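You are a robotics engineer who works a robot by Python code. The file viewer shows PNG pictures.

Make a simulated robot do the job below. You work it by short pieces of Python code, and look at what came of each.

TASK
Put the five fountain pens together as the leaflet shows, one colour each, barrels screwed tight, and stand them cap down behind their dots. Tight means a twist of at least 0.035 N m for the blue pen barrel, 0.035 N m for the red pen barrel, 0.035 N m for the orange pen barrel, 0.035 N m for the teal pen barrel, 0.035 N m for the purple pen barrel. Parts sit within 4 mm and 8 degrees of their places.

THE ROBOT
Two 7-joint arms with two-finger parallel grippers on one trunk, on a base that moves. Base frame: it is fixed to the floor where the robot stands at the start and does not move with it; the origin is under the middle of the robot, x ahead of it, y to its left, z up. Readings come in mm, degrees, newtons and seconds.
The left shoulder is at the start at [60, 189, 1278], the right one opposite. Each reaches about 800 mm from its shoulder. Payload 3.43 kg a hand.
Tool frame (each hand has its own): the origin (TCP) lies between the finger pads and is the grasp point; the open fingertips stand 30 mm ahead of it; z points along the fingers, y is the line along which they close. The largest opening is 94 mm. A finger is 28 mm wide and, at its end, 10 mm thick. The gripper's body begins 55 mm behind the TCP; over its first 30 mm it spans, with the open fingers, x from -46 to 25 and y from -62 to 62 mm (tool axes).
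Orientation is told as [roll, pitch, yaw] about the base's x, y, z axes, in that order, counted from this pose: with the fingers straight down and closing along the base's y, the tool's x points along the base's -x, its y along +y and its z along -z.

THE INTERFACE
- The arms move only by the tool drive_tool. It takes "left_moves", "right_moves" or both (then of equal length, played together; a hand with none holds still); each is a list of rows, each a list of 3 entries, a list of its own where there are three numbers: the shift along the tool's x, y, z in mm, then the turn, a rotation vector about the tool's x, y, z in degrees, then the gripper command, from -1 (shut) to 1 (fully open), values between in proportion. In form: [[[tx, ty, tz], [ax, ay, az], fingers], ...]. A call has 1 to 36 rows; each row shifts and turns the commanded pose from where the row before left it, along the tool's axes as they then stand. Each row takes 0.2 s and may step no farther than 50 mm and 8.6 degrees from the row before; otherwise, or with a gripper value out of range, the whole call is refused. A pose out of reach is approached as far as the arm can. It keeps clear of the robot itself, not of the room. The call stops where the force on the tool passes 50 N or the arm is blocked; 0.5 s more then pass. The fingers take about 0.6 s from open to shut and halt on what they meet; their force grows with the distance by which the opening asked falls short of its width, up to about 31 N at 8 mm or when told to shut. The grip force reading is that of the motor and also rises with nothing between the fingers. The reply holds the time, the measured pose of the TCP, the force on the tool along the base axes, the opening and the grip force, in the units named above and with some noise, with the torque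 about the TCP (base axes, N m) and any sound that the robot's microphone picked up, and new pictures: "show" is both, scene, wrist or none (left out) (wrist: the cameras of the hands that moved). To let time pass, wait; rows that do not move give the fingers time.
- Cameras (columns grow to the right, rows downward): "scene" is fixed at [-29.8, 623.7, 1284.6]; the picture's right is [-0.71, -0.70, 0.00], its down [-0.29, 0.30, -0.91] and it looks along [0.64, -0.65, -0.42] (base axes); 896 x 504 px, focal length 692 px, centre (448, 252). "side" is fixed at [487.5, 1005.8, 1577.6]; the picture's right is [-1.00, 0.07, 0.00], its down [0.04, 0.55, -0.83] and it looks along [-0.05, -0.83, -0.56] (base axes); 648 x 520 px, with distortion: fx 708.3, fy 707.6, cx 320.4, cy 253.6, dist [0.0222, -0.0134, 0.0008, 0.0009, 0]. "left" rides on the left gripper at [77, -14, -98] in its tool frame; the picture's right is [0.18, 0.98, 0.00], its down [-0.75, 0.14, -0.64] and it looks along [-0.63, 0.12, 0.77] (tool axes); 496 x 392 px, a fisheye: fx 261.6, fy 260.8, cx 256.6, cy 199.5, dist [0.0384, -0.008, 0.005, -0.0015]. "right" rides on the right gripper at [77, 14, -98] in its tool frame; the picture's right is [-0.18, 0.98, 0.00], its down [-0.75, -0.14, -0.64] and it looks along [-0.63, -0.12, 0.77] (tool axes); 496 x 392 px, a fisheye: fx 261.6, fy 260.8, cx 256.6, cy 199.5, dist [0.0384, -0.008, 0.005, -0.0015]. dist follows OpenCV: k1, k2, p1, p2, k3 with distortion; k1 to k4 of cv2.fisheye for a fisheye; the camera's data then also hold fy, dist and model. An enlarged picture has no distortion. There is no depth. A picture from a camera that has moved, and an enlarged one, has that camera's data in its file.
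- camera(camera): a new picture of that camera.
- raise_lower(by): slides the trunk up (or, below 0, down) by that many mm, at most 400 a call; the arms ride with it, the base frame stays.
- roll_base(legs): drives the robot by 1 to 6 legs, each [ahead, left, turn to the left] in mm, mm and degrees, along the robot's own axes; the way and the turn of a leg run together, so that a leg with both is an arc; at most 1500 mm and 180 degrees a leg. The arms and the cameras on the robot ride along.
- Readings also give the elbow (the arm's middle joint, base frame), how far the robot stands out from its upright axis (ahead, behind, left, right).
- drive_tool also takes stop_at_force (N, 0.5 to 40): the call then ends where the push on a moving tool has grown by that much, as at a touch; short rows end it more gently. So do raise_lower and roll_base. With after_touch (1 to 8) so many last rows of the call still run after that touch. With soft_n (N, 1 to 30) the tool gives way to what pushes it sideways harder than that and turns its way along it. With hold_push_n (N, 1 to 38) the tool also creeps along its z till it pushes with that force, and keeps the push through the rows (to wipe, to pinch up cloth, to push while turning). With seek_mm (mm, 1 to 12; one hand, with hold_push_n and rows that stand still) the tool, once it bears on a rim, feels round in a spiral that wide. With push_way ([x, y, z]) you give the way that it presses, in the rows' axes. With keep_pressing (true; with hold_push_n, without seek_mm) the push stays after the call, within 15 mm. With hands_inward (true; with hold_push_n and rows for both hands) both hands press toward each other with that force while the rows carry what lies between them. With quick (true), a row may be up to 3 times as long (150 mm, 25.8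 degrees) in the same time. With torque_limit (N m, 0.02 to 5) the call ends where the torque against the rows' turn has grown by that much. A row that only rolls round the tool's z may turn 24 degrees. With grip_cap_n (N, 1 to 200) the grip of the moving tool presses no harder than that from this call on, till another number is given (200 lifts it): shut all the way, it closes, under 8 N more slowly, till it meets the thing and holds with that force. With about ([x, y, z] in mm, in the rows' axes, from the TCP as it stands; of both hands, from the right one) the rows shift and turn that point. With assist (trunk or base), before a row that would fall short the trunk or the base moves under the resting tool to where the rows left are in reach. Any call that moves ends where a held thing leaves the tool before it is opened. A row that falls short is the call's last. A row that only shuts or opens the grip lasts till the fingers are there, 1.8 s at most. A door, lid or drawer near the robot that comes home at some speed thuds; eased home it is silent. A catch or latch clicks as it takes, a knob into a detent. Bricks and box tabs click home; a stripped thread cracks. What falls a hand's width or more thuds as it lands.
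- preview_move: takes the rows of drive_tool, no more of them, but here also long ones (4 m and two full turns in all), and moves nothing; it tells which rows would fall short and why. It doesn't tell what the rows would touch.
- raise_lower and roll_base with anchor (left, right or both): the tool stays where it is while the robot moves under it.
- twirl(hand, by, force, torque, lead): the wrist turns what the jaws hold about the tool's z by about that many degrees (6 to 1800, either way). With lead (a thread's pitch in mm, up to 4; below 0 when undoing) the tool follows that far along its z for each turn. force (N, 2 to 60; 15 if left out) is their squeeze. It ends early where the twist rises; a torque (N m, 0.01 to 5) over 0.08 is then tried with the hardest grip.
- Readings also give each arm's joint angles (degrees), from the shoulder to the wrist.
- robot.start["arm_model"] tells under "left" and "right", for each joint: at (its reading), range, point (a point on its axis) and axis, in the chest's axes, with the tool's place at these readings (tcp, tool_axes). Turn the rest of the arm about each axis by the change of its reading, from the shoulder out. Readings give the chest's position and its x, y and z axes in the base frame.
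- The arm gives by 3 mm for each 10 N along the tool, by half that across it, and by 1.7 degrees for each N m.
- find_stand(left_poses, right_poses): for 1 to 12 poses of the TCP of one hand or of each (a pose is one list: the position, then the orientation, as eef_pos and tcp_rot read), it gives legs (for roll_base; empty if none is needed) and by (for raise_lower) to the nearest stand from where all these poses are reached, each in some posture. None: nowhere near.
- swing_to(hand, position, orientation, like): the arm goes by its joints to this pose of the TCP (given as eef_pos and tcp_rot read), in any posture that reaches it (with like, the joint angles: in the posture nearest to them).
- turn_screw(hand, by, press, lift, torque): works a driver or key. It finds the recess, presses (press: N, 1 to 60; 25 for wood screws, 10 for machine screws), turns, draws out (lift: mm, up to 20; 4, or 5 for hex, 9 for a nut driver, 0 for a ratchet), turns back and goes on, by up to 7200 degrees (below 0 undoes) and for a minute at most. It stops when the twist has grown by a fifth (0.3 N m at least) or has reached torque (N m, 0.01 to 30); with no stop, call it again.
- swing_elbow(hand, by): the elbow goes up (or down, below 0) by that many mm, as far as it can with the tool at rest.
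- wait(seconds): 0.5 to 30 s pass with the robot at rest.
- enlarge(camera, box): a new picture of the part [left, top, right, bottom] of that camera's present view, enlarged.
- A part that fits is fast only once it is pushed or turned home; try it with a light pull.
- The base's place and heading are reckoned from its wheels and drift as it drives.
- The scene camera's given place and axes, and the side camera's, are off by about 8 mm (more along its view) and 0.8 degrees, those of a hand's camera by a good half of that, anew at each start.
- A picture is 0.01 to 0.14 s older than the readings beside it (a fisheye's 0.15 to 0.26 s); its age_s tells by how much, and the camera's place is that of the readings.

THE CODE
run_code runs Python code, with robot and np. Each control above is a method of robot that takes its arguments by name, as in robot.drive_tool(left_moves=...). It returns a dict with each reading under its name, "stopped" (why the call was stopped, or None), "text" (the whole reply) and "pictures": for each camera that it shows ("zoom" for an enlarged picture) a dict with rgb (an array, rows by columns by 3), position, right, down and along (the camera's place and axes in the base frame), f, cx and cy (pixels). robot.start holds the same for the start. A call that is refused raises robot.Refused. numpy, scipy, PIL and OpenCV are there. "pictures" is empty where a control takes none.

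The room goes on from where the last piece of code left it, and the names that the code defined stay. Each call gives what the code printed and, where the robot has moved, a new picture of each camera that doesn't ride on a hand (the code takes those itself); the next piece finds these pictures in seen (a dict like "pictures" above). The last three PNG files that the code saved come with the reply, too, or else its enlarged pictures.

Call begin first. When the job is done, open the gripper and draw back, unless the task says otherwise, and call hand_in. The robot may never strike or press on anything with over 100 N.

Request:
begin()

```text
The code runs in /workdir/runs/start0.
clock: 0.0
left_eef_pos: [329.1, 118.4, 1135.8]
left_tcp_rot: [0.1, 0.2, 0.0]
left_contact_force: [0.7, -0.6, -0.7]
left_ft_torque: [-0.02, 0.03, 0.05]
left_finger_gap: 94.1
left_finger_force: 0.0
left_joint angles: [-14.4, 5.4, 21.3, 124.8, 0.0, 28.5, 14.4]
left_elbow: [173.3, 160.2, 1563.7]
right_eef_pos: [301.8, -454.8, 1081.1]
right_tcp_rot: [0.1, 0.1, 0.0]
right_contact_force: [0.5, -0.2, 0.2]
right_ft_torque: [-0.02, 0.01, -0.01]
right_finger_gap: 93.8
right_finger_force: 0.2
right_joint angles: [47.8, 24.1, 20.6, 107.7, 0.0, 27.6, -47.8]
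right_elbow: [196.6, -334.1, 1509.1]
trunk travel left (down, up): [-850.0, 140.0]
robot x, y, heading: [-1.9, 1.1, 0.0]
stands out: [379.0, 230.0, 267.0, 517.0]
chest position: [1.5, -0.7, 1278.0]
chest axes: [[1.0, 0.0, -0.001], [0.0, 1.0, 0.001], [0.001, -0.001, 1.0]]
at 0 s; pictures: scene, side
```

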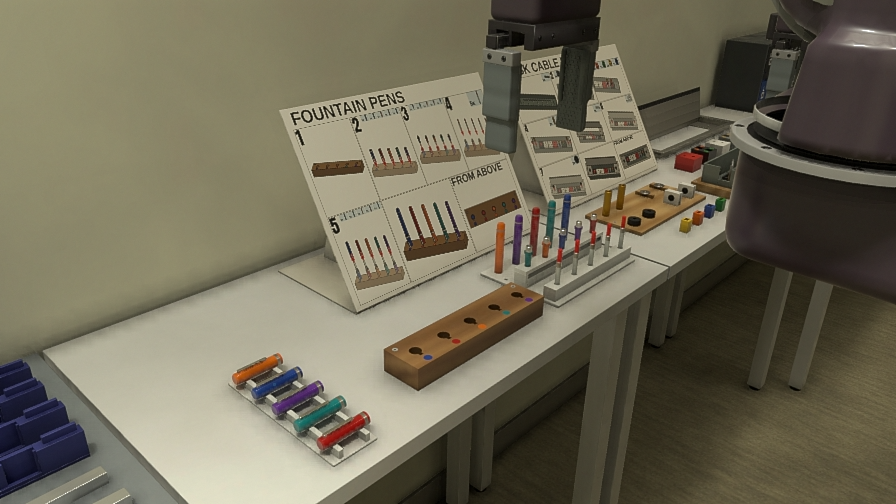

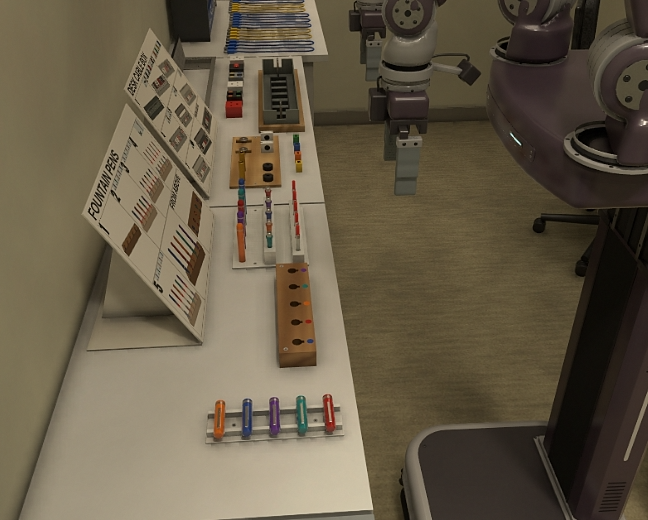

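```python
from PIL import Image
import cv2, time
def save(p,name):
    Image.fromarray(p['rgb'] if isinstance(p,dict) else p).save(name)
r=robot.enlarge(camera='scene',box=[275,70,535,320]); save(r['pictures']['zoom'],'a.png'); print(r['text'])
r=robot.enlarge(camera='scene',box=[470,180,650,310]); save(r['pictures']['zoom'],'b.png')
r=robot.enlarge(camera='scene',box=[210,330,400,480]); save(r['pictures']['zoom'],'c.png')
print(robot.start.keys())
print(robot.start['arm_model'])
```

```text
2.02 times; it has an f, cx and cy of its own
dict_keys(['stopped', 'text', 'clock', 'left_eef_pos', 'left_tcp_rot', 'left_contact_force', 'left_ft_torque', 'left_finger_gap', 'left_finger_force', 'left_joint angles', 'left_elbow', 'right_eef_pos', 'right_tcp_rot', 'right_contact_force', 'right_ft_torque', 'right_finger_gap', 'right_finger_force', 'right_joint angles', 'right_elbow', 'trunk travel left (down, up)', 'robot x, y, heading', 'stands out', 'chest position', 'chest axes', 'pictures', 'arm_model'])
{'left': {'at': [-14.42, 5.43, 21.33, 124.78, -0.01, 28.46, 14.42], 'range': [[-129.0, 129.0], [-18.0, 155.0], [-26.0, 95.0], [2.0, 147.0], [-164.0, 164.0], [-115.0, 55.0], [-172.0, 172.0]], 'point': [[58.9, 190.0, -99.7], [58.8, 190.1, 0.3], [73.2, 186.5, 158.3], [172.3, 161.1, 284.6], [241.8, 143.2, 225.1], [326.9, 121.2, 63.5], [326.9, 121.1, -6.5]], 'axis': [[-0.001, 0.001, 1.0], [0.2491, 0.9685, -0.0007], [0.2491, 0.9685, -0.0007], [0.2491, 0.9685, -0.0007], [-0.4624, 0.1196, 0.8786], [0.2492, 0.9685, -0.0006], [-0.001, 0.0009, 1.0]], 'slides': [False, False, False, False, False, False, False], 'tcp': [327.1, 121.0, -141.5], 'tool_axes': [[-1.0, 0.0001, -0.001], [0.0001, 1.0, -0.0009], [0.001, -0.0009, -1.0]]}, 'right': {'at': [47.78, 24.13, 20.63, 107.66, 0.0, 27.59, -47.79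], 'range': [[-129.0, 129.0], [-18.0, 155.0], [-26.0, 95.0], [2.0, 147.0], [-164.0, 164.0], [-115.0, 55.0], [-172.0, 172.0]], 'point': [[58.9, -187.7, -99.4], [58.8, -187.6, 0.6], [102.2, -235.5, 145.6], [193.8, -336.4, 234.1], [241.4, -388.9, 173.6], [298.8, -452.2, 10.7], [298.9, -452.3, -59.3]], 'axis': [[0.001, -0.001, -1.0], [0.7406, 0.6719, 0.0001], [0.7406, 0.6719, 0.0001], [0.7406, 0.6719, 0.0001], [0.312, -0.3438, -0.8857], [0.7406, 0.672, 0.0], [0.0009, -0.001, -1.0]], 'slides': [False, False, False, False, False, False, False], 'tcp': [299.0, -452.4, -194.3], 'tool_axes': [[-1.0, -0.0001, -0.0009], [-0.0001, 1.0, -0.001], [0.0009, -0.001, -1.0]]}}
at 0 s; pictures: a.png, b.png, c.png
```

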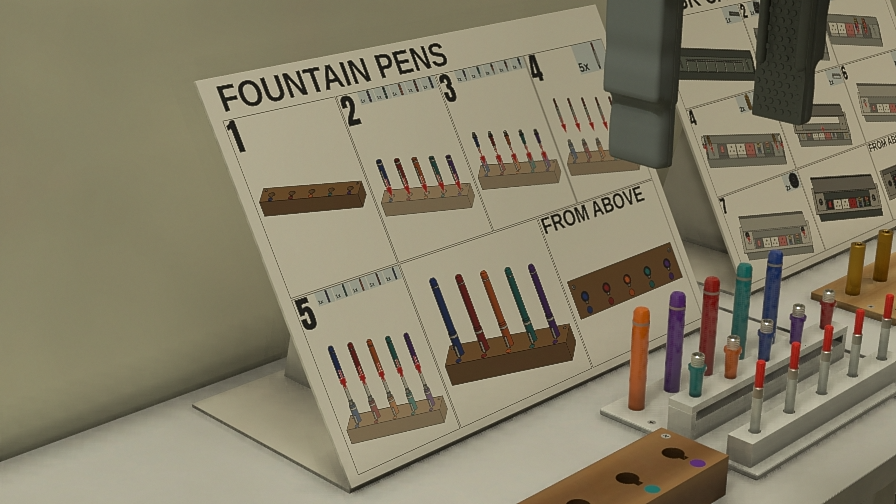

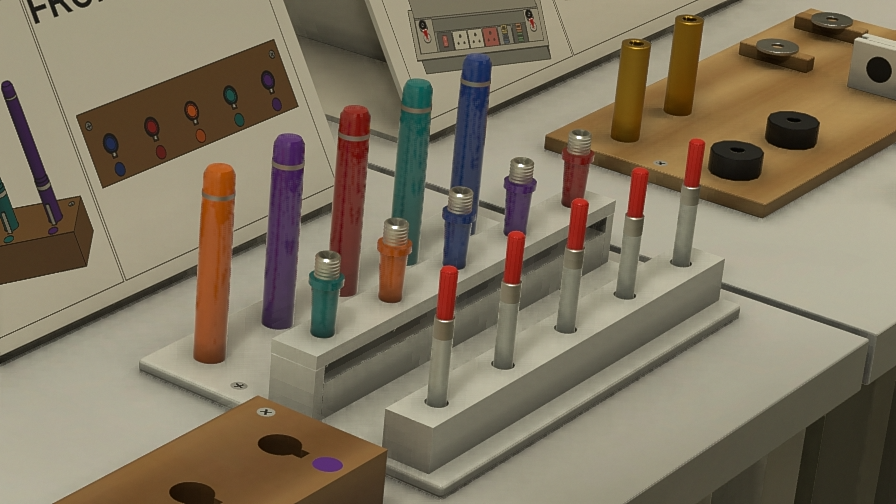

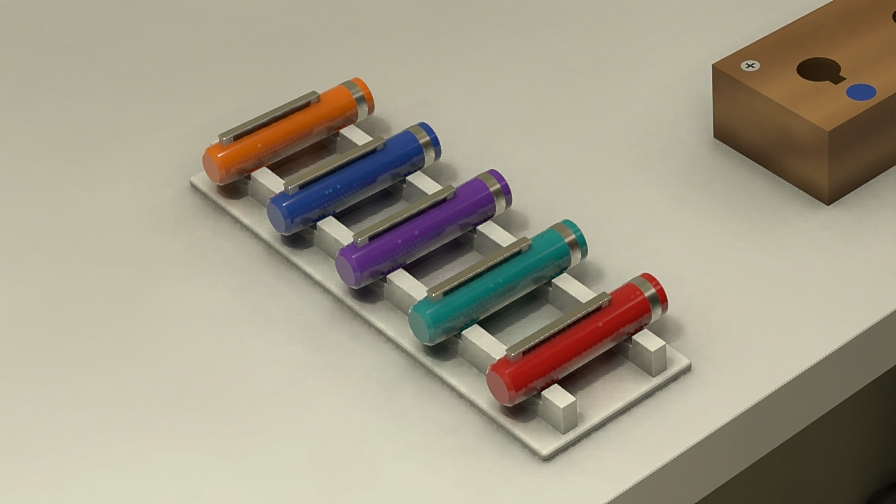

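```python
r=robot.enlarge(camera='scene',box=[345,95,495,185]); save(r['pictures']['zoom'],'a.png'); print(r['text'])
r=robot.enlarge(camera='scene',box=[320,195,480,300]); save(r['pictures']['zoom'],'b.png')
r=robot.enlarge(camera='scene',box=[375,270,555,400]); save(r['pictures']['zoom'],'c.png')
print({k:v for k,v in r['pictures']['zoom'].items() if k!='rgb'})
print({k:{a:b for a,b in v.items() if a!='rgb'} for k,v in robot.start['pictures'].items()})
```

```text
5.60 times; it has an f, cx and cy of its own
{'position': array([ -29.8,  623.7, 1284.6]), 'right': array([-0.7138, -0.7004,  0.    ]), 'down': array([-0.2949,  0.3006, -0.907 ]), 'along': array([ 0.6352, -0.6474, -0.4211]), 'f': 2684.2, 'cx': 382.1, 'cy': -69.8, 'age_s': 0.124}
{'scene': {'position': array([ -29.8,  623.7, 1284.6]), 'right': array([-0.7138, -0.7004,  0.    ]), 'down': array([-0.2949,  0.3006, -0.907 ]), 'along': array([ 0.6352, -0.6474, -0.4211]), 'f': 692.4, 'cx': 448.0, 'cy': 252.0, 'age_s': 0.124}, 'right': {'position': array([ 224.4, -440. , 1179.8]), 'right': array([ 1.855e-01,  9.826e-01, -8.000e-04]), 'down': array([ 0.754 , -0.1418,  0.6415]), 'along': array([ 0.6302, -0.1196, -0.7671]), 'f': 261.6, 'cx': 256.6, 'cy': 199.5, 'fy': 260.8, 'dist': array([ 0.0384, -0.008 ,  0.005 , -0.0015]), 'model': 'fisheye', 'age_s': 0.222}, 'left': {'position': array([ 252.4,  105.1, 1233.3]), 'right': array([-0.1831,  0.9831,  0.001 ]), 'down': array([0.7548, 0.14  , 0.6408]), 'along': array([ 0.6299,  0.1181, -0.7677]), 'f': 261.6, 'cx': 256.6, 'cy': 199.5, 'fy': 260.8, 'dist': array([ 0.0384, -0.008 ,  0.005 , -0.0015]), 'model': 'fisheye', 'age_s': 0.194}, 'side': {'position': array([ 487.5, 1005.8, 1577.6]), 'right': array([-0.9978,  0.0656,  0.    ]), 'down': array([ 0.0365,  0.5546, -0.8313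]), 'along': array([-0.0546, -0.8295, -0.5558]), 'f': 708.3, 'cx': 320.4, 'cy': 253.6, 'fy': 707.6, 'dist': array([ 0.0222, -0.0134,  0.0008,  0.0009,  0.    ]), 'model': 'radial', 'age_s': 0.105}}
at 0 s; pictures: a.png, b.png, c.png
```

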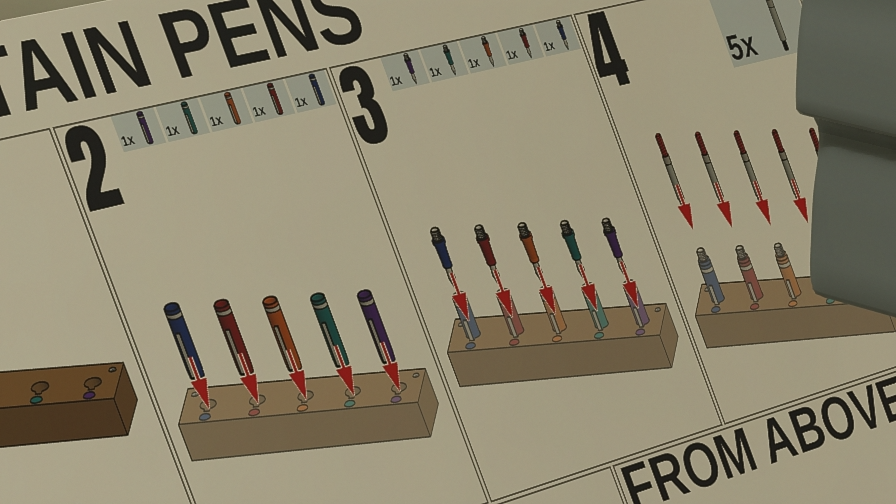

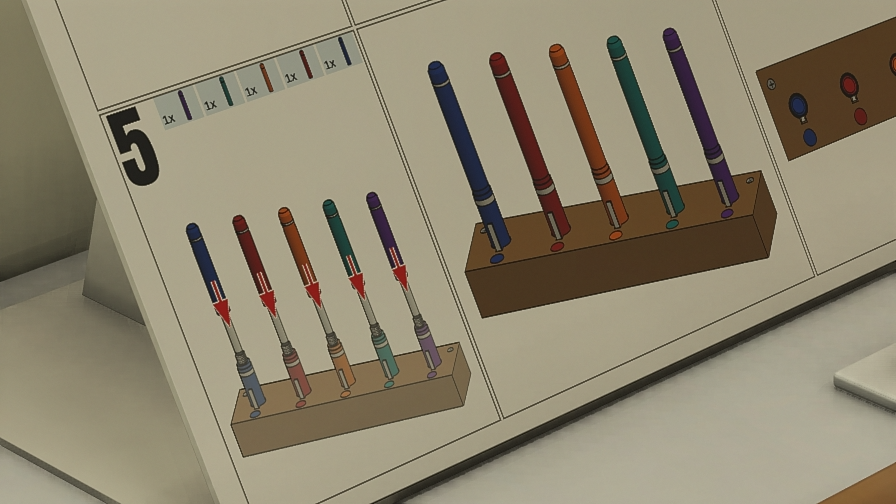

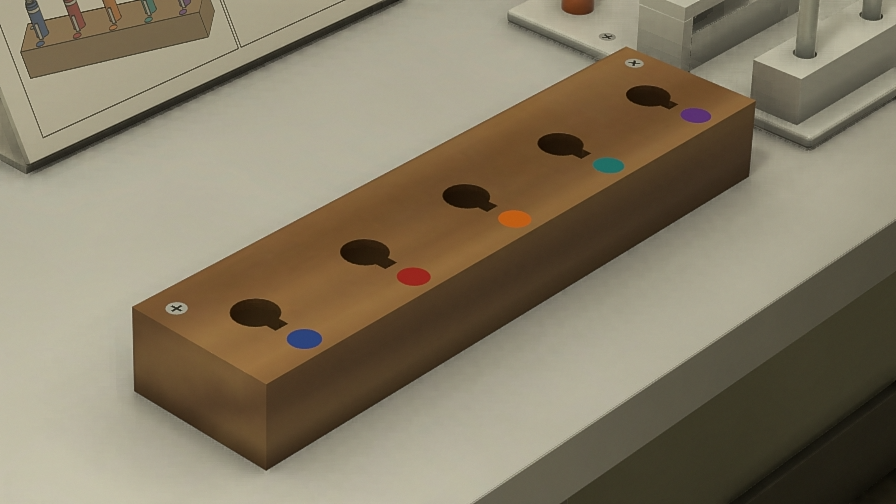

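```python
from scipy.spatial.transform import Rotation as Rot
np.set_printoptions(precision=2,suppress=True,linewidth=150)
R0=np.diag([-1.,1,-1])
def rpy2R(r): return Rot.from_euler('xyz',r,degrees=True).as_matrix()@R0
def R2rpy(R): return Rot.from_matrix(R@R0.T).as_euler('xyz',degrees=True)
def camR(p): 
    M=np.array([p['right'],p['down'],p['along']]).T
    u,s,vt=np.linalg.svd(M); return u@vt
def Kd(p):
    return np.array([[p['f'],0,p['cx']],[0,p.get('fy',p['f']),p['cy']],[0,0,1.]])
def ray(p,uv):
    uv=np.array(uv,float).reshape(1,1,2)
    if p.get('model')=='fisheye': n=cv2.fisheye.undistortPoints(uv,Kd(p),np.array(p['dist'])).ravel()
    elif 'dist' in p: n=cv2.undistortPoints(uv,Kd(p),np.array(p['dist'])).ravel()
    else: n=(uv.ravel()-[p['cx'],p['cy']])/p['f']
    d=camR(p)@np.array([n[0],n[1],1]); return np.array(p['position'],float),d/np.linalg.norm(d)
def proj(p,X):
    X=np.atleast_2d(np.array(X,float)); c=(X-p['position'])@camR(p)
    if p.get('model')=='fisheye': return cv2.fisheye.distortPoints((c[:,:2]/c[:,2:]).reshape(-1,1,2),Kd(p),np.array(p['dist'])).reshape(-1,2)
    if 'dist' in p: return cv2.projectPoints(c,np.zeros(3),np.zeros(3),Kd(p),np.array(p['dist']))[0].reshape(-1,2)
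    return c[:,:2]/c[:,2:]*p['f']+[p['cx'],p['cy']]
def tri(obs):
    A=np.zeros((3,3));b=np.zeros(3);rs=[]
    for p,uv in obs:
        o,d=ray(p,uv);M=np.eye(3)-np.outer(d,d);A+=M;b+=M@o;rs.append((o,M))
    X=np.linalg.solve(A,b); return X,[round(float(np.linalg.norm(M@(X-o))),2) for o,M in rs]
def onz(p,uv,z):
    o,d=ray(p,uv); return o+d*(z-o[2])/d[2]
Zs=r['pictures']['zoom']
r=robot.enlarge(camera='side',box=[230,255,370,375]); Zd=r['pictures']['zoom']; save(Zd,'a.png')
r=robot.enlarge(camera='side',box=[215,165,335,275]); Zd2=r['pictures']['zoom']; save(Zd2,'b.png')
r=robot.enlarge(camera='side',box=[195,365,355,470]); Zd3=r['pictures']['zoom']; save(Zd3,'c.png')
```

```text
at 0 s; pictures: a.png, b.png, c.png
```

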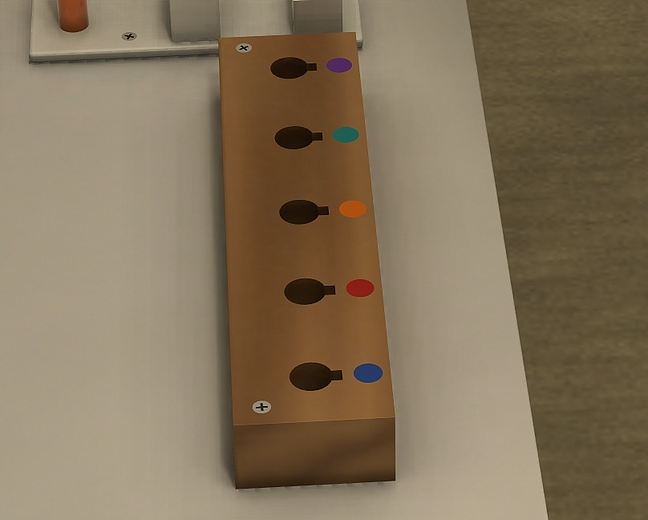

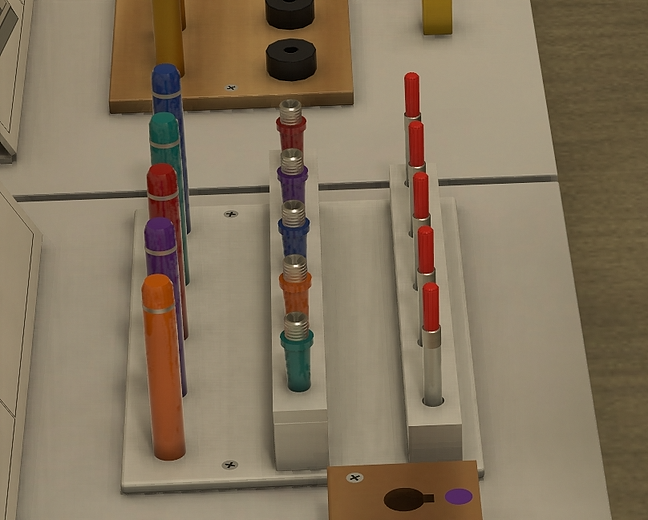

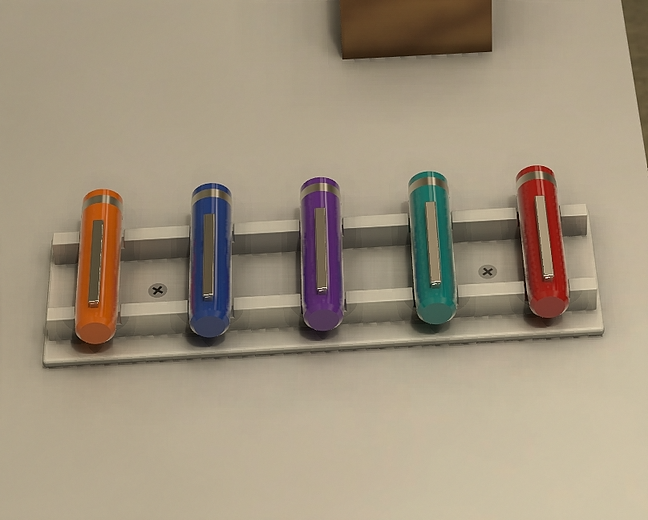

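```python
Zs2=robot.enlarge(camera='scene',box=[470,180,650,310])['pictures']['zoom']
Zs3=robot.enlarge(camera='scene',box=[210,330,400,480])['pictures']['zoom']
for n,a,b in [('hole blue',(255,312),(310,376)),('red',(365,252),(304,291)),('or',(466,196),(299,212)),('teal',(560,144),(294,138)),('pur',(648,96),(289,68)),('dot blue',(304,339),(368,373)),('dot pur',(696,115),(339,65)),('corner top',(267,384),(394,417)),('corner bot',(266,469),(395,480))]:
    print(n,tri([(Zs,a),(Zd,b)]))
for n,a,b in [('bar or top',(219,168),(157,279)),('bar blue top',(478,58),(165,68)),('bar or bot',(209,356),(169,453)),('sec teal top',(327,256),(296,317)),('sec red top',(580,134),(290,103)),('conv1 top',(449,269),(430,285)),('conv5 top',(697,142),(411,75)),('conv1 hole',(436,402),(433,401)),('sec teal hole',(323,332),(299,387))]:
    print(n,tri([(Zs2,a),(Zd2,b)]))
for n,a,b in [('cap or end',(213,169),(95,333)),('cap red end',(500,389),(548,307)),('cap pur',(347,273),(321,320))]:
    print(n,tri([(Zs3,a),(Zd3,b)]))
```

```text
hole blue (array([468.88, 167.63, 849.32]), [2.7, 2.7])
red (array([469.34, 120.63, 849.61]), [3.17, 3.17])
or (array([469.62,  74.41, 850.35]), [3.58, 3.58])
teal (array([470.03,  28.09, 850.95]), [4.03, 4.03])
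pur (array([470.56, -18.6 , 851.32]), [4.66, 4.66])
dot blue (array([448.02, 167.61, 849.53]), [2.71, 2.71])
dot pur (array([450.08, -18.94, 851.67]), [4.63, 4.63])
corner top (array([440.02, 190.13, 848.44]), [2.44, 2.44])
corner bot (array([439.81, 191.49, 819.83]), [2.36, 2.36])
bar or top (array([561.8 , -91.56, 906.31]), [5.56, 5.56])
bar blue top (array([ 563.61, -259.19,  907.02]), [7.36, 7.36])
bar or bot (array([561.7 , -88.86, 828.4 ]), [4.78, 4.78])
sec teal top (array([509.42, -91.32, 887.12]), [5.59, 5.59])
sec red top (array([ 511.45, -258.62,  888.34]), [7.66, 7.66])
conv1 top (array([457.37, -93.06, 898.28]), [5.75, 5.75])
conv5 top (array([ 459.49, -259.76,  899.31]), [7.76, 7.76])
conv1 hole (array([457.03, -90.38, 846.77]), [5.38, 5.38])
sec teal hole (array([509.4 , -90.9 , 855.89]), [4.86, 4.86])
cap or end (array([582.01, 335.11, 835.11]), [1.32, 1.32])
cap red end (array([429.12, 331.61, 832.91]), [1.28, 1.28])
cap pur (array([506.21, 332.96, 833.25]), [1.52, 1.52])
at 0 s; pictures: 011_zoom.png, 012_zoom.png
```

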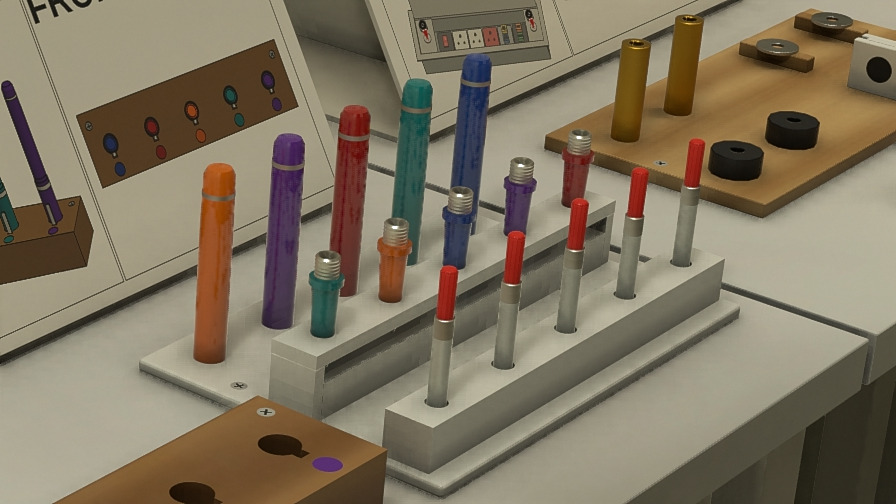

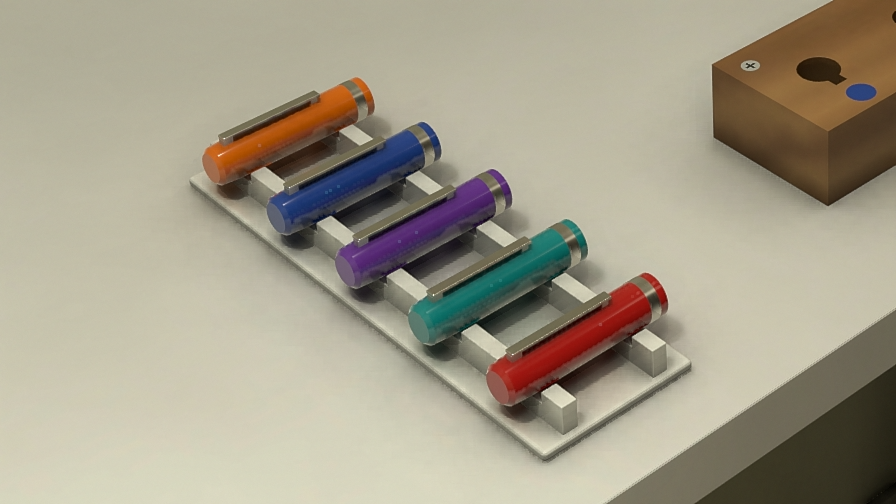

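```python
S=dict(robot.start)
def upd(r):
    for k,v in r.items():
        if k not in('pictures',): S[k]=v
    return r
def pose(h): return np.array(S[h+'_eef_pos'],float), rpy2R(S[h+'_tcp_rot'])
G={'left':1.0,'right':1.0}
def gcmd(w): return float(np.clip(w/94*2-1,-1,1))
def rows_to(p0,Ra,p1,Rb,g,step=30,astep=7,n=None):
    rv=Rot.from_matrix(Ra.T@Rb).as_rotvec()
    if n is None: n=int(max(1,np.ceil(np.linalg.norm(p1-p0)/step),np.ceil(np.degrees(np.linalg.norm(rv))/astep)))
    rows=[];R=Ra.copy();d=(p1-p0)/n
    for i in range(n):
        rows.append([[float(x) for x in R.T@d],[float(x) for x in np.degrees(rv/n)],g]); R=R@Rot.from_rotvec(rv/n).as_matrix()
    return rows
def st(h,extra=''):
    print(h,'p',np.array(S[h+'_eef_pos']),'r',np.array(S[h+'_tcp_rot']),'F',np.array(S[h+'_contact_force']),'T',np.array(S[h+'_ft_torque']),'gap',S[h+'_finger_gap'],'gf',S[h+'_finger_force'],'stop',S.get('stopped'),extra)
def drive(h,rows,**kw):
    r=upd(robot.drive_tool(**{h+'_moves':rows},**kw)); return r
def goto(h,p,R=None,g=None,step=30,astep=7,q=False,**kw):
    p0,Ra=pose(h)
    if R is None: R=Ra
    R=np.array(R,float)
    if R.shape==(3,): R=rpy2R(R)
    if g is not None: G[h]=g
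    rows=rows_to(p0,Ra,np.array(p,float),R,G[h],step,astep)
    while rows:
        r=drive(h,rows[:36],**kw); rows=rows[36:]
        if r['stopped']: break
    if not q: st(h)
    return r
r=goto('left',[420,100,980],[0,0,0]); print(r['text'])
r=robot.camera(camera='left'); print(r['text']); print(r.keys()); save(r['pictures']['left'],'a.png')
for i in range(4):
    upd(robot.wait(seconds=0.5)); st('left')
```

```text
left p [420.  101.4 979.5] r [-0.2 -0.1  0. ] F [ 0.2 -0.6  0.5] T [ 0.   -0.01  0.  ] gap 94.1 gf 0.2 stop None 
clock: 2.4
left_eef_pos: [420.0, 101.4, 979.5]
left_tcp_rot: [-0.2, -0.1, 0.0]
left_contact_force: [0.2, -0.6, 0.5]
left_ft_torque: [0.0, -0.01, 0.0]
left_finger_gap: 94.1
left_finger_force: 0.2
left_joint angles: [-13.5, 38.7, 26.9, 98.0, 0.7, 16.1, 12.8]
left_elbow: [309.8, 128.8, 1436.4]
right_eef_pos: [302.0, -454.8, 1080.9]
right_tcp_rot: [0.1, 0.1, 0.0]
right_contact_force: [0.3, -0.3, -0.4]
right_ft_torque: [-0.01, 0.03, -0.01]
right_finger_gap: 93.8
right_finger_force: 0.1
right_joint angles: [47.8, 24.1, 20.6, 107.7, 0.0, 27.6, -47.9]
right_elbow: [196.6, -334.1, 1509.1]
left joints allow a turn about the tool's z of: [180.0, -160.0]
trunk travel left (down, up): [-850.0, 140.0]
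robot x, y, heading: [-1.9, 1.1, 0.0]
stands out: [466.0, 230.0, 267.0, 517.0]
chest position: [2.1, -1.7, 1277.6]
chest axes: [[1.0, 0.0, -0.0016], [0.0, 1.0, 0.0011], [0.0016, -0.0011, 1.0]]
taken
dict_keys(['stopped', 'text', 'taken', 'pictures'])
left p [419.8 101.5 979.6] r [-0.2 -0.1  0. ] F [ 0.6 -0.1  0.1] T [ 0.   -0.01  0.01] gap 94.1 gf 0.0 stop None 
left p [419.8 101.5 979.6] r [-0.2 -0.1  0. ] F [ 0.   1.1 -0.1] T [-0.03 -0.02 -0.03] gap 94.1 gf 0.0 stop None 
left p [419.8 101.5 979.6] r [-0.2 -0.1  0. ] F [ 0.4 -0.5 -0.2] T [-0.01  0.04 -0.01] gap 94.1 gf 0.2 stop None 
left p [419.8 101.5 979.6] r [-0.2 -0.1  0. ] F [-0.1  0.5 -0.3] T [ 0.03 -0.03  0.01] gap 94.1 gf 0.0 stop None
at 4 s; pictures: scene, side, a.png
```

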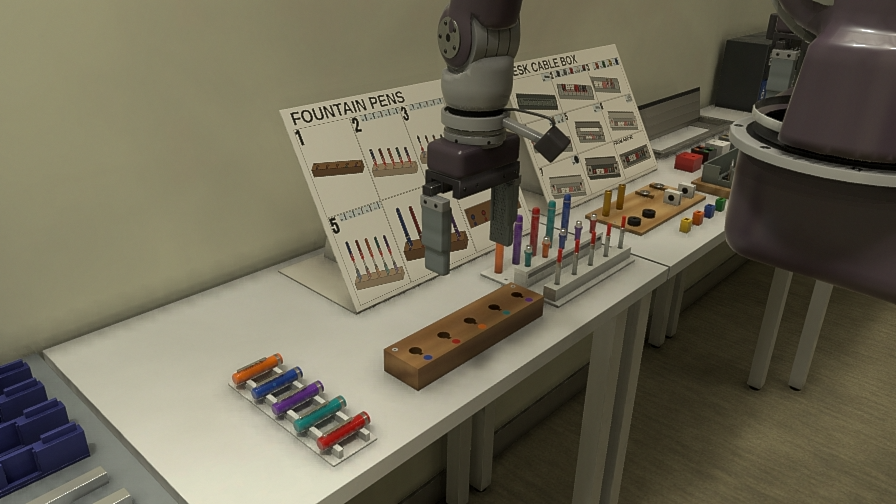

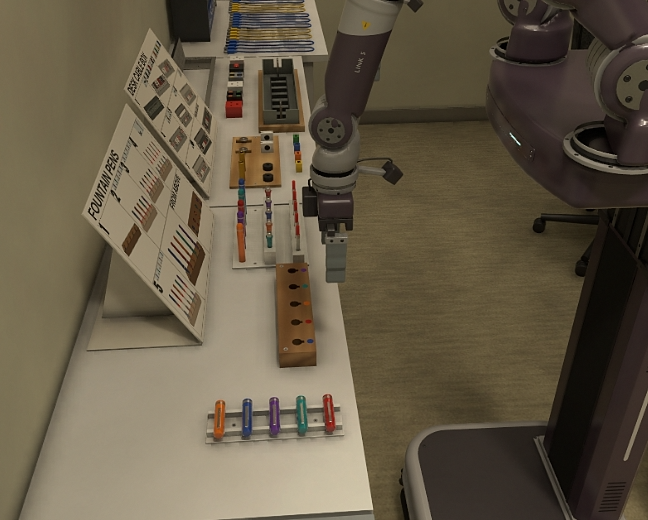

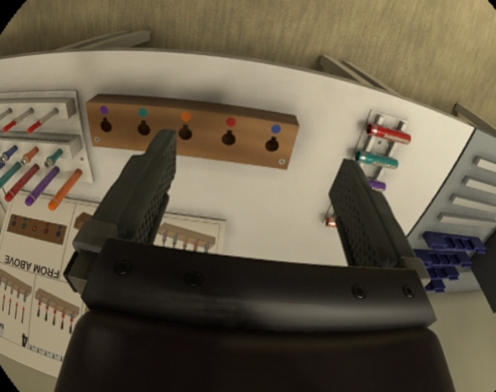

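```python
P=robot.camera(camera='left')['pictures']['left']
r=robot.enlarge(camera='left',box=[80,60,310,200]); Z=r['pictures']['zoom']; save(Z,'a.png'); print(r['text'],Z['rgb'].shape)
print({k:v for k,v in Z.items() if k!='rgb'});print({k:v for k,v in P.items() if k!='rgb'})
r=robot.enlarge(camera='left',box=[210,100,292,165]); Z2=r['pictures']['zoom']; save(Z2,'b.png'); print(r['text'],Z2['rgb'].shape)
print({k:v for k,v in Z2.items() if k!='rgb'})
p,R=pose('left'); print(R.T@(P['position']-p), R.T@camR(P))
print(proj(Z,[[448,167.6,849.5],[450,-19,851]]))
```

```text
1.72 times; it has an f, cx and cy of its own (496, 496, 3)
{'position': array([ 343.2,   86. , 1077.7]), 'right': array([-0.18,  0.98, -0.  ]), 'down': array([0.75, 0.14, 0.64]), 'along': array([ 0.63,  0.12, -0.77]), 'f': 450.0, 'cx': 393.8, 'cy': 403.3, 'age_s': 0.199}
{'position': array([ 343.2,   86. , 1077.7]), 'right': array([-0.18,  0.98, -0.  ]), 'down': array([0.75, 0.14, 0.64]), 'along': array([ 0.63,  0.12, -0.77]), 'f': 261.6, 'cx': 256.6, 'cy': 199.5, 'fy': 260.8, 'dist': array([ 0.04, -0.01,  0.01, -0.  ]), 'model': 'fisheye', 'age_s': 0.199}
5.74 times; it has an f, cx and cy of its own (496, 496, 3)
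{'position': array([ 343.2,   86. , 1077.7]), 'right': array([-0.18,  0.98, -0.  ]), 'down': array([0.75, 0.14, 0.64]), 'along': array([ 0.63,  0.12, -0.77]), 'f': 1501.3, 'cx': 281.9, 'cy': 649.9, 'age_s': 0.199}
[ 76.43 -15.84 -98.18] [[ 0.18 -0.75 -0.63]
 [ 0.98  0.14  0.12]
 [-0.   -0.64  0.77]]
[[504.47 302.47]
 [153.75 245.18]]
at 4 s; pictures: a.png, b.png
```

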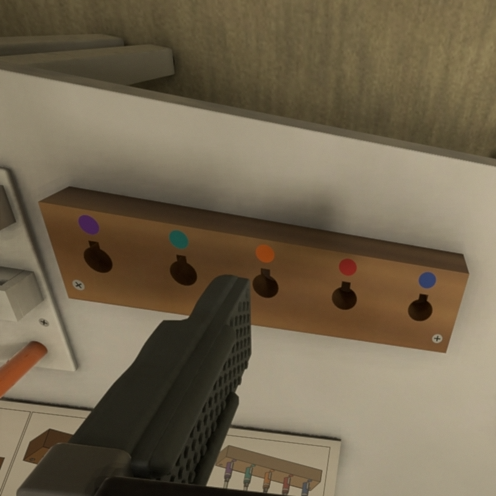

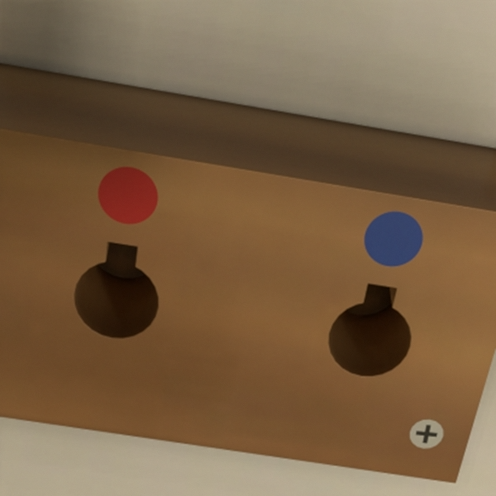

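```python
p,R=pose('left')
tips=np.array([p+R@[0,52,30],p+R@[0,-52,30]])
print(proj(seen['scene'],tips)); print(proj(seen['side'],tips)); print(proj(P,tips))
print(onz(Z2,(393,239),850),onz(Z2,(128,195),850),onz(Z,(88,224),850))
print(onz(Zs,(304,339),850),onz(Zd,(368,373),850))
```

```text
[[455.98 280.43]
 [518.47 250.65]]
[[328.12 284.98]
 [323.32 246.82]]
[[342.41 174.87]
 [169.3  147.28]]
[442.94 122.15 850.  ] [443.55  79.34 850.  ] [445.46 -49.96 850.  ]
[445.09 172.   850.  ] [448.11 164.02 850.  ]
at 4 s; pictures: none, as the robot has not moved
```

```python
COL=['blue','red','orange','teal','purple']
def zoom_at(h,X,P=None,w=82):
    if P is None: P=robot.camera(camera=h)['pictures'][h]
    u,v=proj(P,X)[0]
    W,H=P['rgb'].shape[1],P['rgb'].shape[0]
    l=int(np.clip(round(u-w/2),0,W-w)); t=int(np.clip(round(v-w/2),0,H-w))
    return robot.enlarge(camera=h,box=[l,t,l+w,t+w])['pictures']['zoom']
def hsv(p): return cv2.cvtColor(p['rgb'],cv2.COLOR_RGB2HSV).astype(float)
for n,(u,v) in [('blue',(393,239)),('red',(128,195)),('wood',(250,300))]: print(n,Z2['rgb'][v,u],hsv(Z2)[v,u])
for n,(u,v) in [('or',(265,254)),('teal',(178,240)),('pur',(88,224))]: print(n,Z['rgb'][v,u],hsv(Z)[v,u])
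views=[]
for pp,rr in [([470,40,950],[0,0,0]),([480,110,930],[0,0,0]),([430,0,1000],[0,0,0])]:
    goto('left',pp,rr); upd(robot.wait(seconds=0.5))
    P=robot.camera(camera='left')['pictures']['left']; p,R=pose('left')
    print(R.T@(P['position']-p), np.degrees(Rot.from_matrix(R.T@camR(P)).as_rotvec()), S['chest position'])
    views.append((P,p,R))
save(np.hstack([v[0]['rgb'] for v in views]),'a.png')
```

```text
blue [ 54  67 105] [112. 124. 105.]
red [128  38  29] [  3. 197. 128.]
wood [128  92  54] [ 15. 147. 128.]
or [138  63  19] [ 11. 220. 138.]
teal [29 77 66] [ 83. 159.  77.]
pur [67 35 77] [143. 139.  77.]
left p [468.4  38.8 952.2] r [0.1 0.1 0. ] F [ 0.4 -0.4  1. ] T [-0.01  0.01 -0.01] gap 94.1 gf 0.1 stop None 
[ 77.37 -14.43 -98.89] [-33.14 -27.48  75.98] [2.1, -1.9, 1277.6]
left p [481.1 112.5 928.3] r [ 0.2  0.  -0.1] F [ 1.5  0.1 -0.4] T [-0.03 -0.01 -0.01] gap 94.1 gf 0.0 stop None 
[ 76.5  -15.69 -99.09] [-33.23 -27.5   76.01] [2.2, -1.6, 1277.6]
left p [ 428.1   -2.  1001.8] r [ 0.3 -0.2 -0.1] F [-0.6  0.  -0.3] T [ 0.01  0.   -0.01] gap 94.1 gf 0.0 stop None 
[ 76.4  -14.89 -98.59] [-33.28 -27.51  76.07] [1.6, -1.7, 1277.3]
at 10 s; pictures: scene, side, a.png
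```

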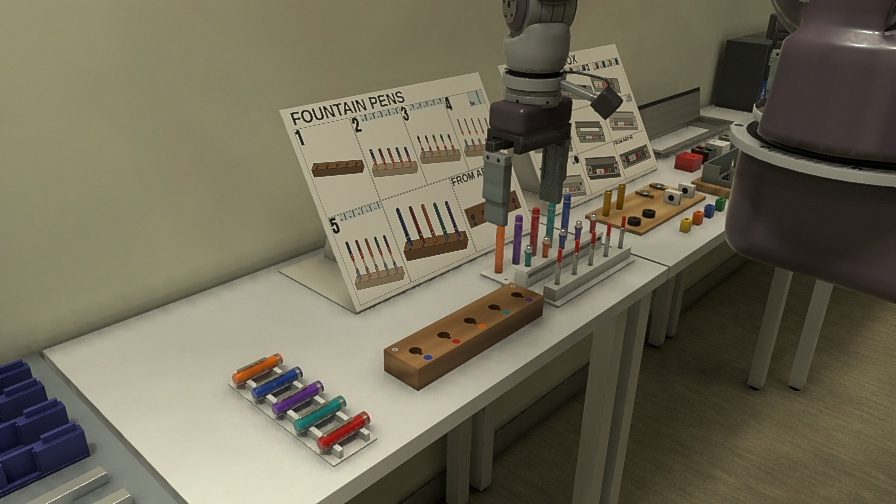

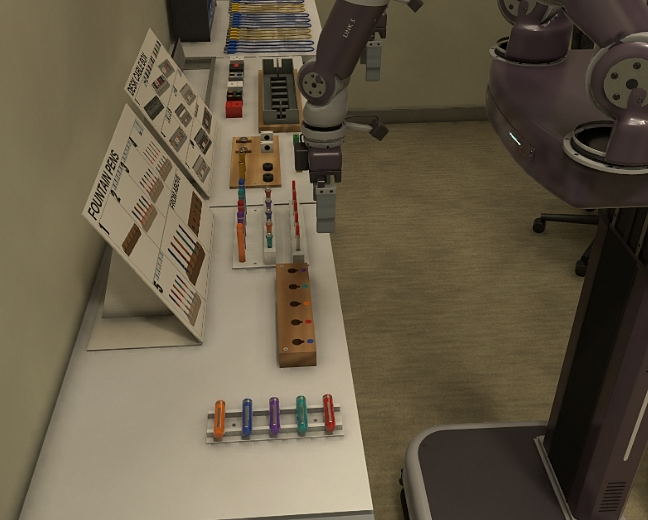

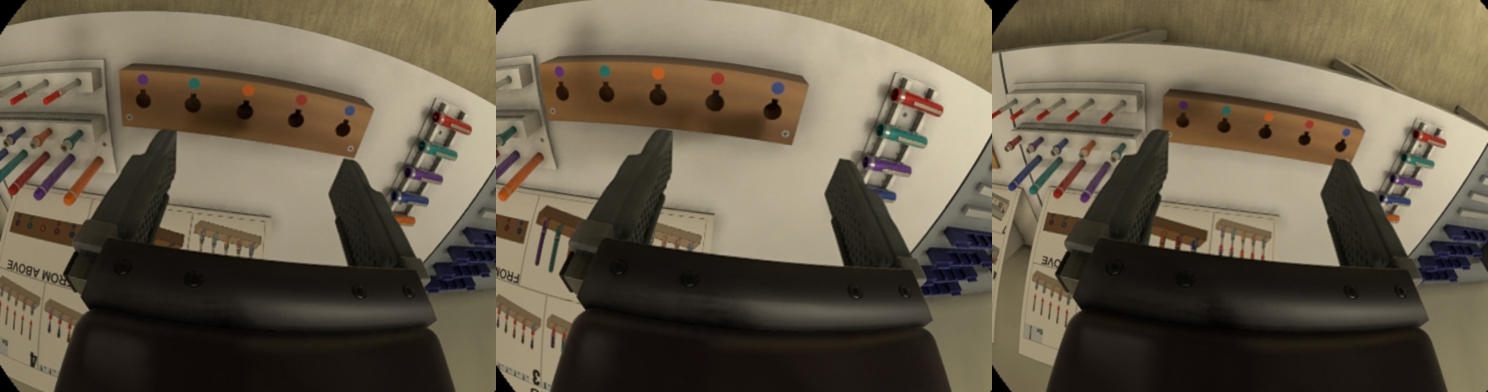

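```python
px=[[(349,111),(301,100),(248,90),(194,84),(143,79)],[(778-496,88),(717-496,78),(658-496,73),(604-496,71),(559-496,71)],[(1346-992,132),(1309-992,124),(1268-992,117),(1226-992,111),(1183-992,105)]]
DOT=[]
for i in range(5):
    X,e=tri([(views[k][0],px[k][i]) for k in range(3)]); DOT.append(X); print(X,e)
DOT=np.array(DOT)
from scipy import ndimage as ndi
def blob(Z,uv,rad):
    # subpixel centre of the uniform colour patch near uv
    im=cv2.GaussianBlur(Z['rgb'].astype(np.float32),(0,0),1.0)
    ch=im/np.maximum(im.sum(2,keepdims=True),1)
    return im,ch
HUE={'blue':(103,125),'red':(-6,6),'orange':(7,13),'teal':(72,95),'purple':(132,155)}
def cmask(Z,c):
    H=cv2.cvtColor(cv2.GaussianBlur(Z['rgb'],(0,0),1.0),cv2.COLOR_RGB2HSV).astype(float)
    h=H[...,0]; h=np.where(h>170,h-180,h)
    m=(h>=HUE[c][0])&(h<=HUE[c][1])&(H[...,1]>(185 if c=='orange' else 140 if c=='red' else 70))&(H[...,2]>40)
    return ndi.binary_opening(m,iterations=2)
def find_dot(Z,X,c):
    m=cmask(Z,c); lab,n=ndi.label(m); uv=proj(Z,X)[0]
    rp=5*Z['f']/np.dot(X-Z['position'],Z['along'])
    best=None
    for k in range(1,n+1):
        mm=ndi.binary_fill_holes(lab==k); A=mm.sum()
        if A<0.3*np.pi*rp*rp or A>3*np.pi*rp*rp: continue
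        if mm[0].any() or mm[-1].any() or mm[:,0].any() or mm[:,-1].any(): continue
        v,u=ndi.center_of_mass(mm); d=np.hypot(u-uv[0],v-uv[1])
        cs,_=cv2.findContours(mm.astype(np.uint8),cv2.RETR_EXTERNAL,cv2.CHAIN_APPROX_NONE)
        el=cv2.fitEllipse(cs[0]); 
        if np.hypot(el[0][0]-u,el[0][1]-v)>1.0 or abs(np.pi/4*(el[1][0]+1)*(el[1][1]+1)/A-1)>0.04: continue
        if d<3*rp and (best is None or d<best[0]): best=(d,(u,v))
    return None if best is None else best[1]
CAL={'left':[],'right':[]}
def calview(h):
    upd(robot.wait(seconds=0.6)); p,R=pose(h)
    P=robot.camera(camera=h)['pictures'][h]; obs=[]
    for i,c in enumerate(COL):
        u,v=proj(P,DOT[i])[0]
        if not(25<u<470 and 25<v<300): continue
        Z=zoom_at(h,DOT[i],P); uv=find_dot(Z,DOT[i],c)
        if uv is not None:
            obs.append((i,np.array([(uv[0]-Z['cx'])/Z['f'],(uv[1]-Z['cy'])/Z['f']])))
    CAL[h].append(dict(p=p,R=R,cp=np.array(P['position']),cR=camR(P),obs=obs,chest=S['chest position'],q=S[h+'_joint angles']))
    print('seen',[o[0] for o in obs], R.T@(P['position']-p))
    return P
t=time.time(); calview('left'); print(time.time()-t)
```

```text
[460.24 129.4  809.35] [0.61, 0.12, 0.55]
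[459.88  78.39 812.07] [0.75, 0.1, 0.66]
[461.06  28.24 811.3 ] [1.25, 0.3, 0.98]
[461.42 -21.21 813.98] [0.79, 0.11, 0.72]
[461.74 -71.5  812.52] [0.97, 0.26, 0.72]
seen [0, 1, 2, 3, 4] [ 76.3  -14.79 -98.59]
5.3151936531066895
at 10 s; pictures: scene, side, 037_zoom.png, 038_zoom.png, 039_zoom.png
```

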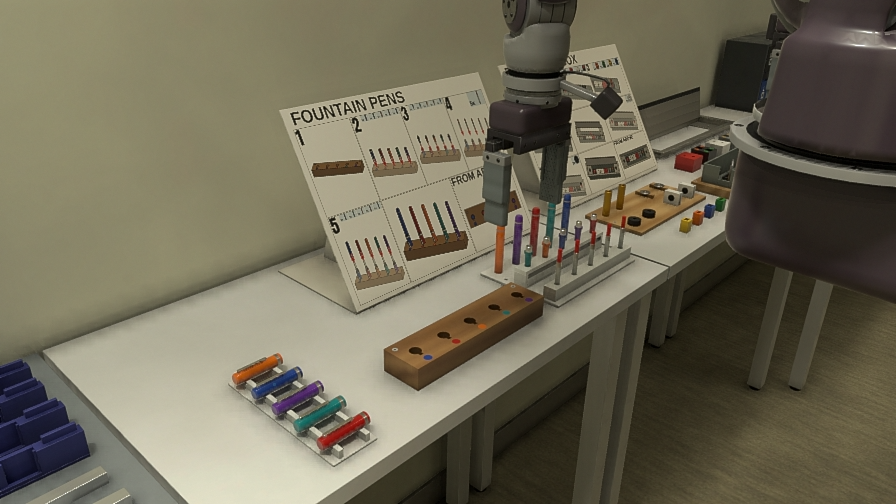

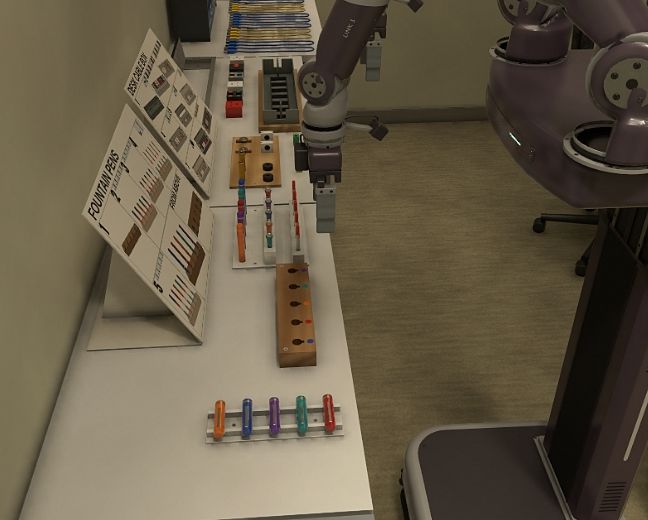

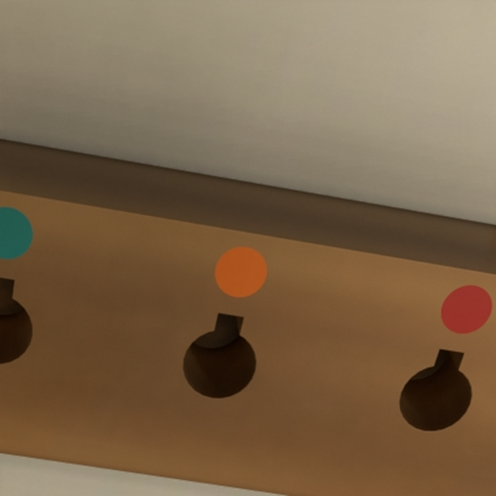

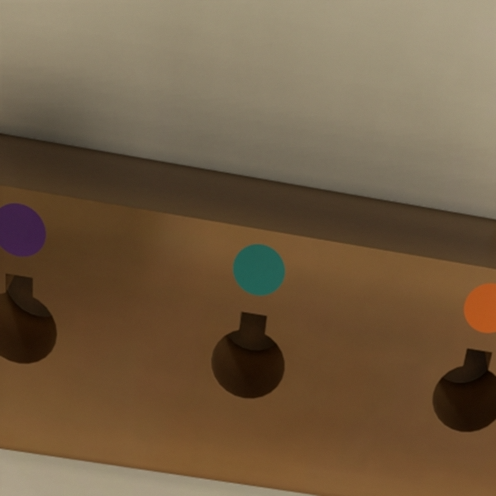

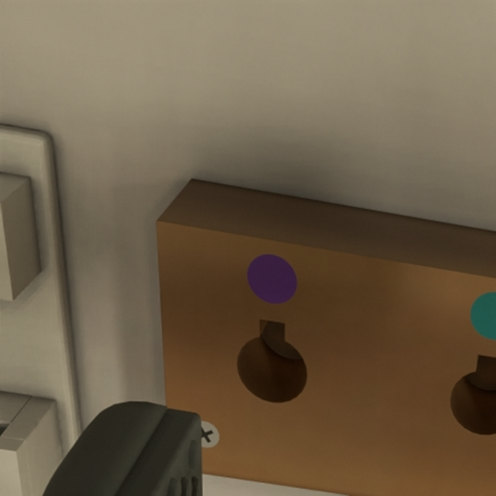

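```python
def camtcp(h):
    P=robot.camera(camera=h)['pictures'][h]; p,R=pose(h)
    return P['position']-R@np.array([77,-14 if h=='left' else 14,-98])
for d in [[0,0,0],[0,0,0],[0,.5,0],[0,.5,0],[0,.5,0],[0,.5,0],[0,-.5,0],[0,-.5,0],[0,-.5,0],[0,-.5,0],[.5,0,0],[.5,0,0],[.5,0,0],[-.5,0,0],[-.5,0,0],[-.5,0,0]]:
    drive('left',[[d,[0,0,0],1]]); print(d,S['left_eef_pos'],S['left_tcp_rot'],camtcp('left'),S['chest position'])
```

```text
[0, 0, 0] [428.6, -1.9, 1001.5] [0.2, -0.1, -0.1] [ 429.2    -2.69 1002.08] [1.8, -1.5, 1277.3]
[0, 0, 0] [428.6, -1.9, 1001.4] [0.2, -0.1, -0.1] [ 429.2    -2.69 1002.08] [1.8, -1.5, 1277.3]
[0, 0.5, 0] [428.4, -0.4, 1001.5] [0.2, 0.0, -0.1] [ 429.62   -2.49 1001.55] [1.7, -1.5, 1277.3]
[0, 0.5, 0] [428.2, 0.5, 1001.2] [0.2, -0.1, -0.1] [ 428.8    -1.29 1001.78] [1.7, -1.5, 1277.3]
[0, 0.5, 0] [428.7, -0.4, 1002.6] [0.2, -0.1, -0.1] [ 428.2    -1.09 1003.28] [1.8, -1.5, 1277.3]
[0, 0.5, 0] [428.7, -0.3, 1002.4] [0.2, -0.1, -0.1] [ 428.2    -1.09 1003.08] [1.8, -1.5, 1277.3]
[0, -0.5, 0] [428.6, -0.3, 1002.3] [0.2, -0.1, -0.1] [ 428.1    -1.09 1003.08] [1.8, -1.5, 1277.3]
[0, -0.5, 0] [428.9, -0.5, 1002.5] [0.2, -0.1, -0.1] [ 428.4    -1.29 1003.28] [1.8, -1.5, 1277.3]
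[0, -0.5, 0] [429.7, -0.5, 1001.5] [0.2, -0.1, -0.1] [ 429.     -0.29 1001.98] [1.8, -1.5, 1277.3]
[0, -0.5, 0] [429.3, -1.4, 1003.2] [0.2, -0.1, -0.1] [ 428.8    -1.49 1002.08] [1.7, -1.6, 1277.3]
[0.5, 0, 0] [429.3, -1.3, 1003.1] [0.2, -0.1, -0.1] [ 428.8    -1.29 1001.98] [1.8, -1.5, 1277.3]
[0.5, 0, 0] [428.9, -1.4, 1002.3] [0.2, -0.1, -0.1] [ 429.3    -1.59 1002.68] [1.7, -1.5, 1277.3]
[0.5, 0, 0] [427.2, -1.7, 1002.0] [0.2, -0.1, -0.1] [ 427.3    -2.09 1001.28] [1.8, -1.5, 1277.3]
[-0.5, 0, 0] [428.1, -0.8, 1001.9] [0.2, -0.1, -0.1] [ 428.3    -0.69 1002.28] [1.8, -1.5, 1277.3]
[-0.5, 0, 0] [428.0, -0.8, 1001.9] [0.2, -0.1, -0.1] [ 428.3    -0.69 1002.28] [1.8, -1.5, 1277.3]
[-0.5, 0, 0] [429.1, -0.5, 1002.0] [0.2, -0.1, -0.1] [ 428.4    -1.59 1002.08] [3.3, -1.2, 1277.6]
at 17 s; pictures: scene, side
```

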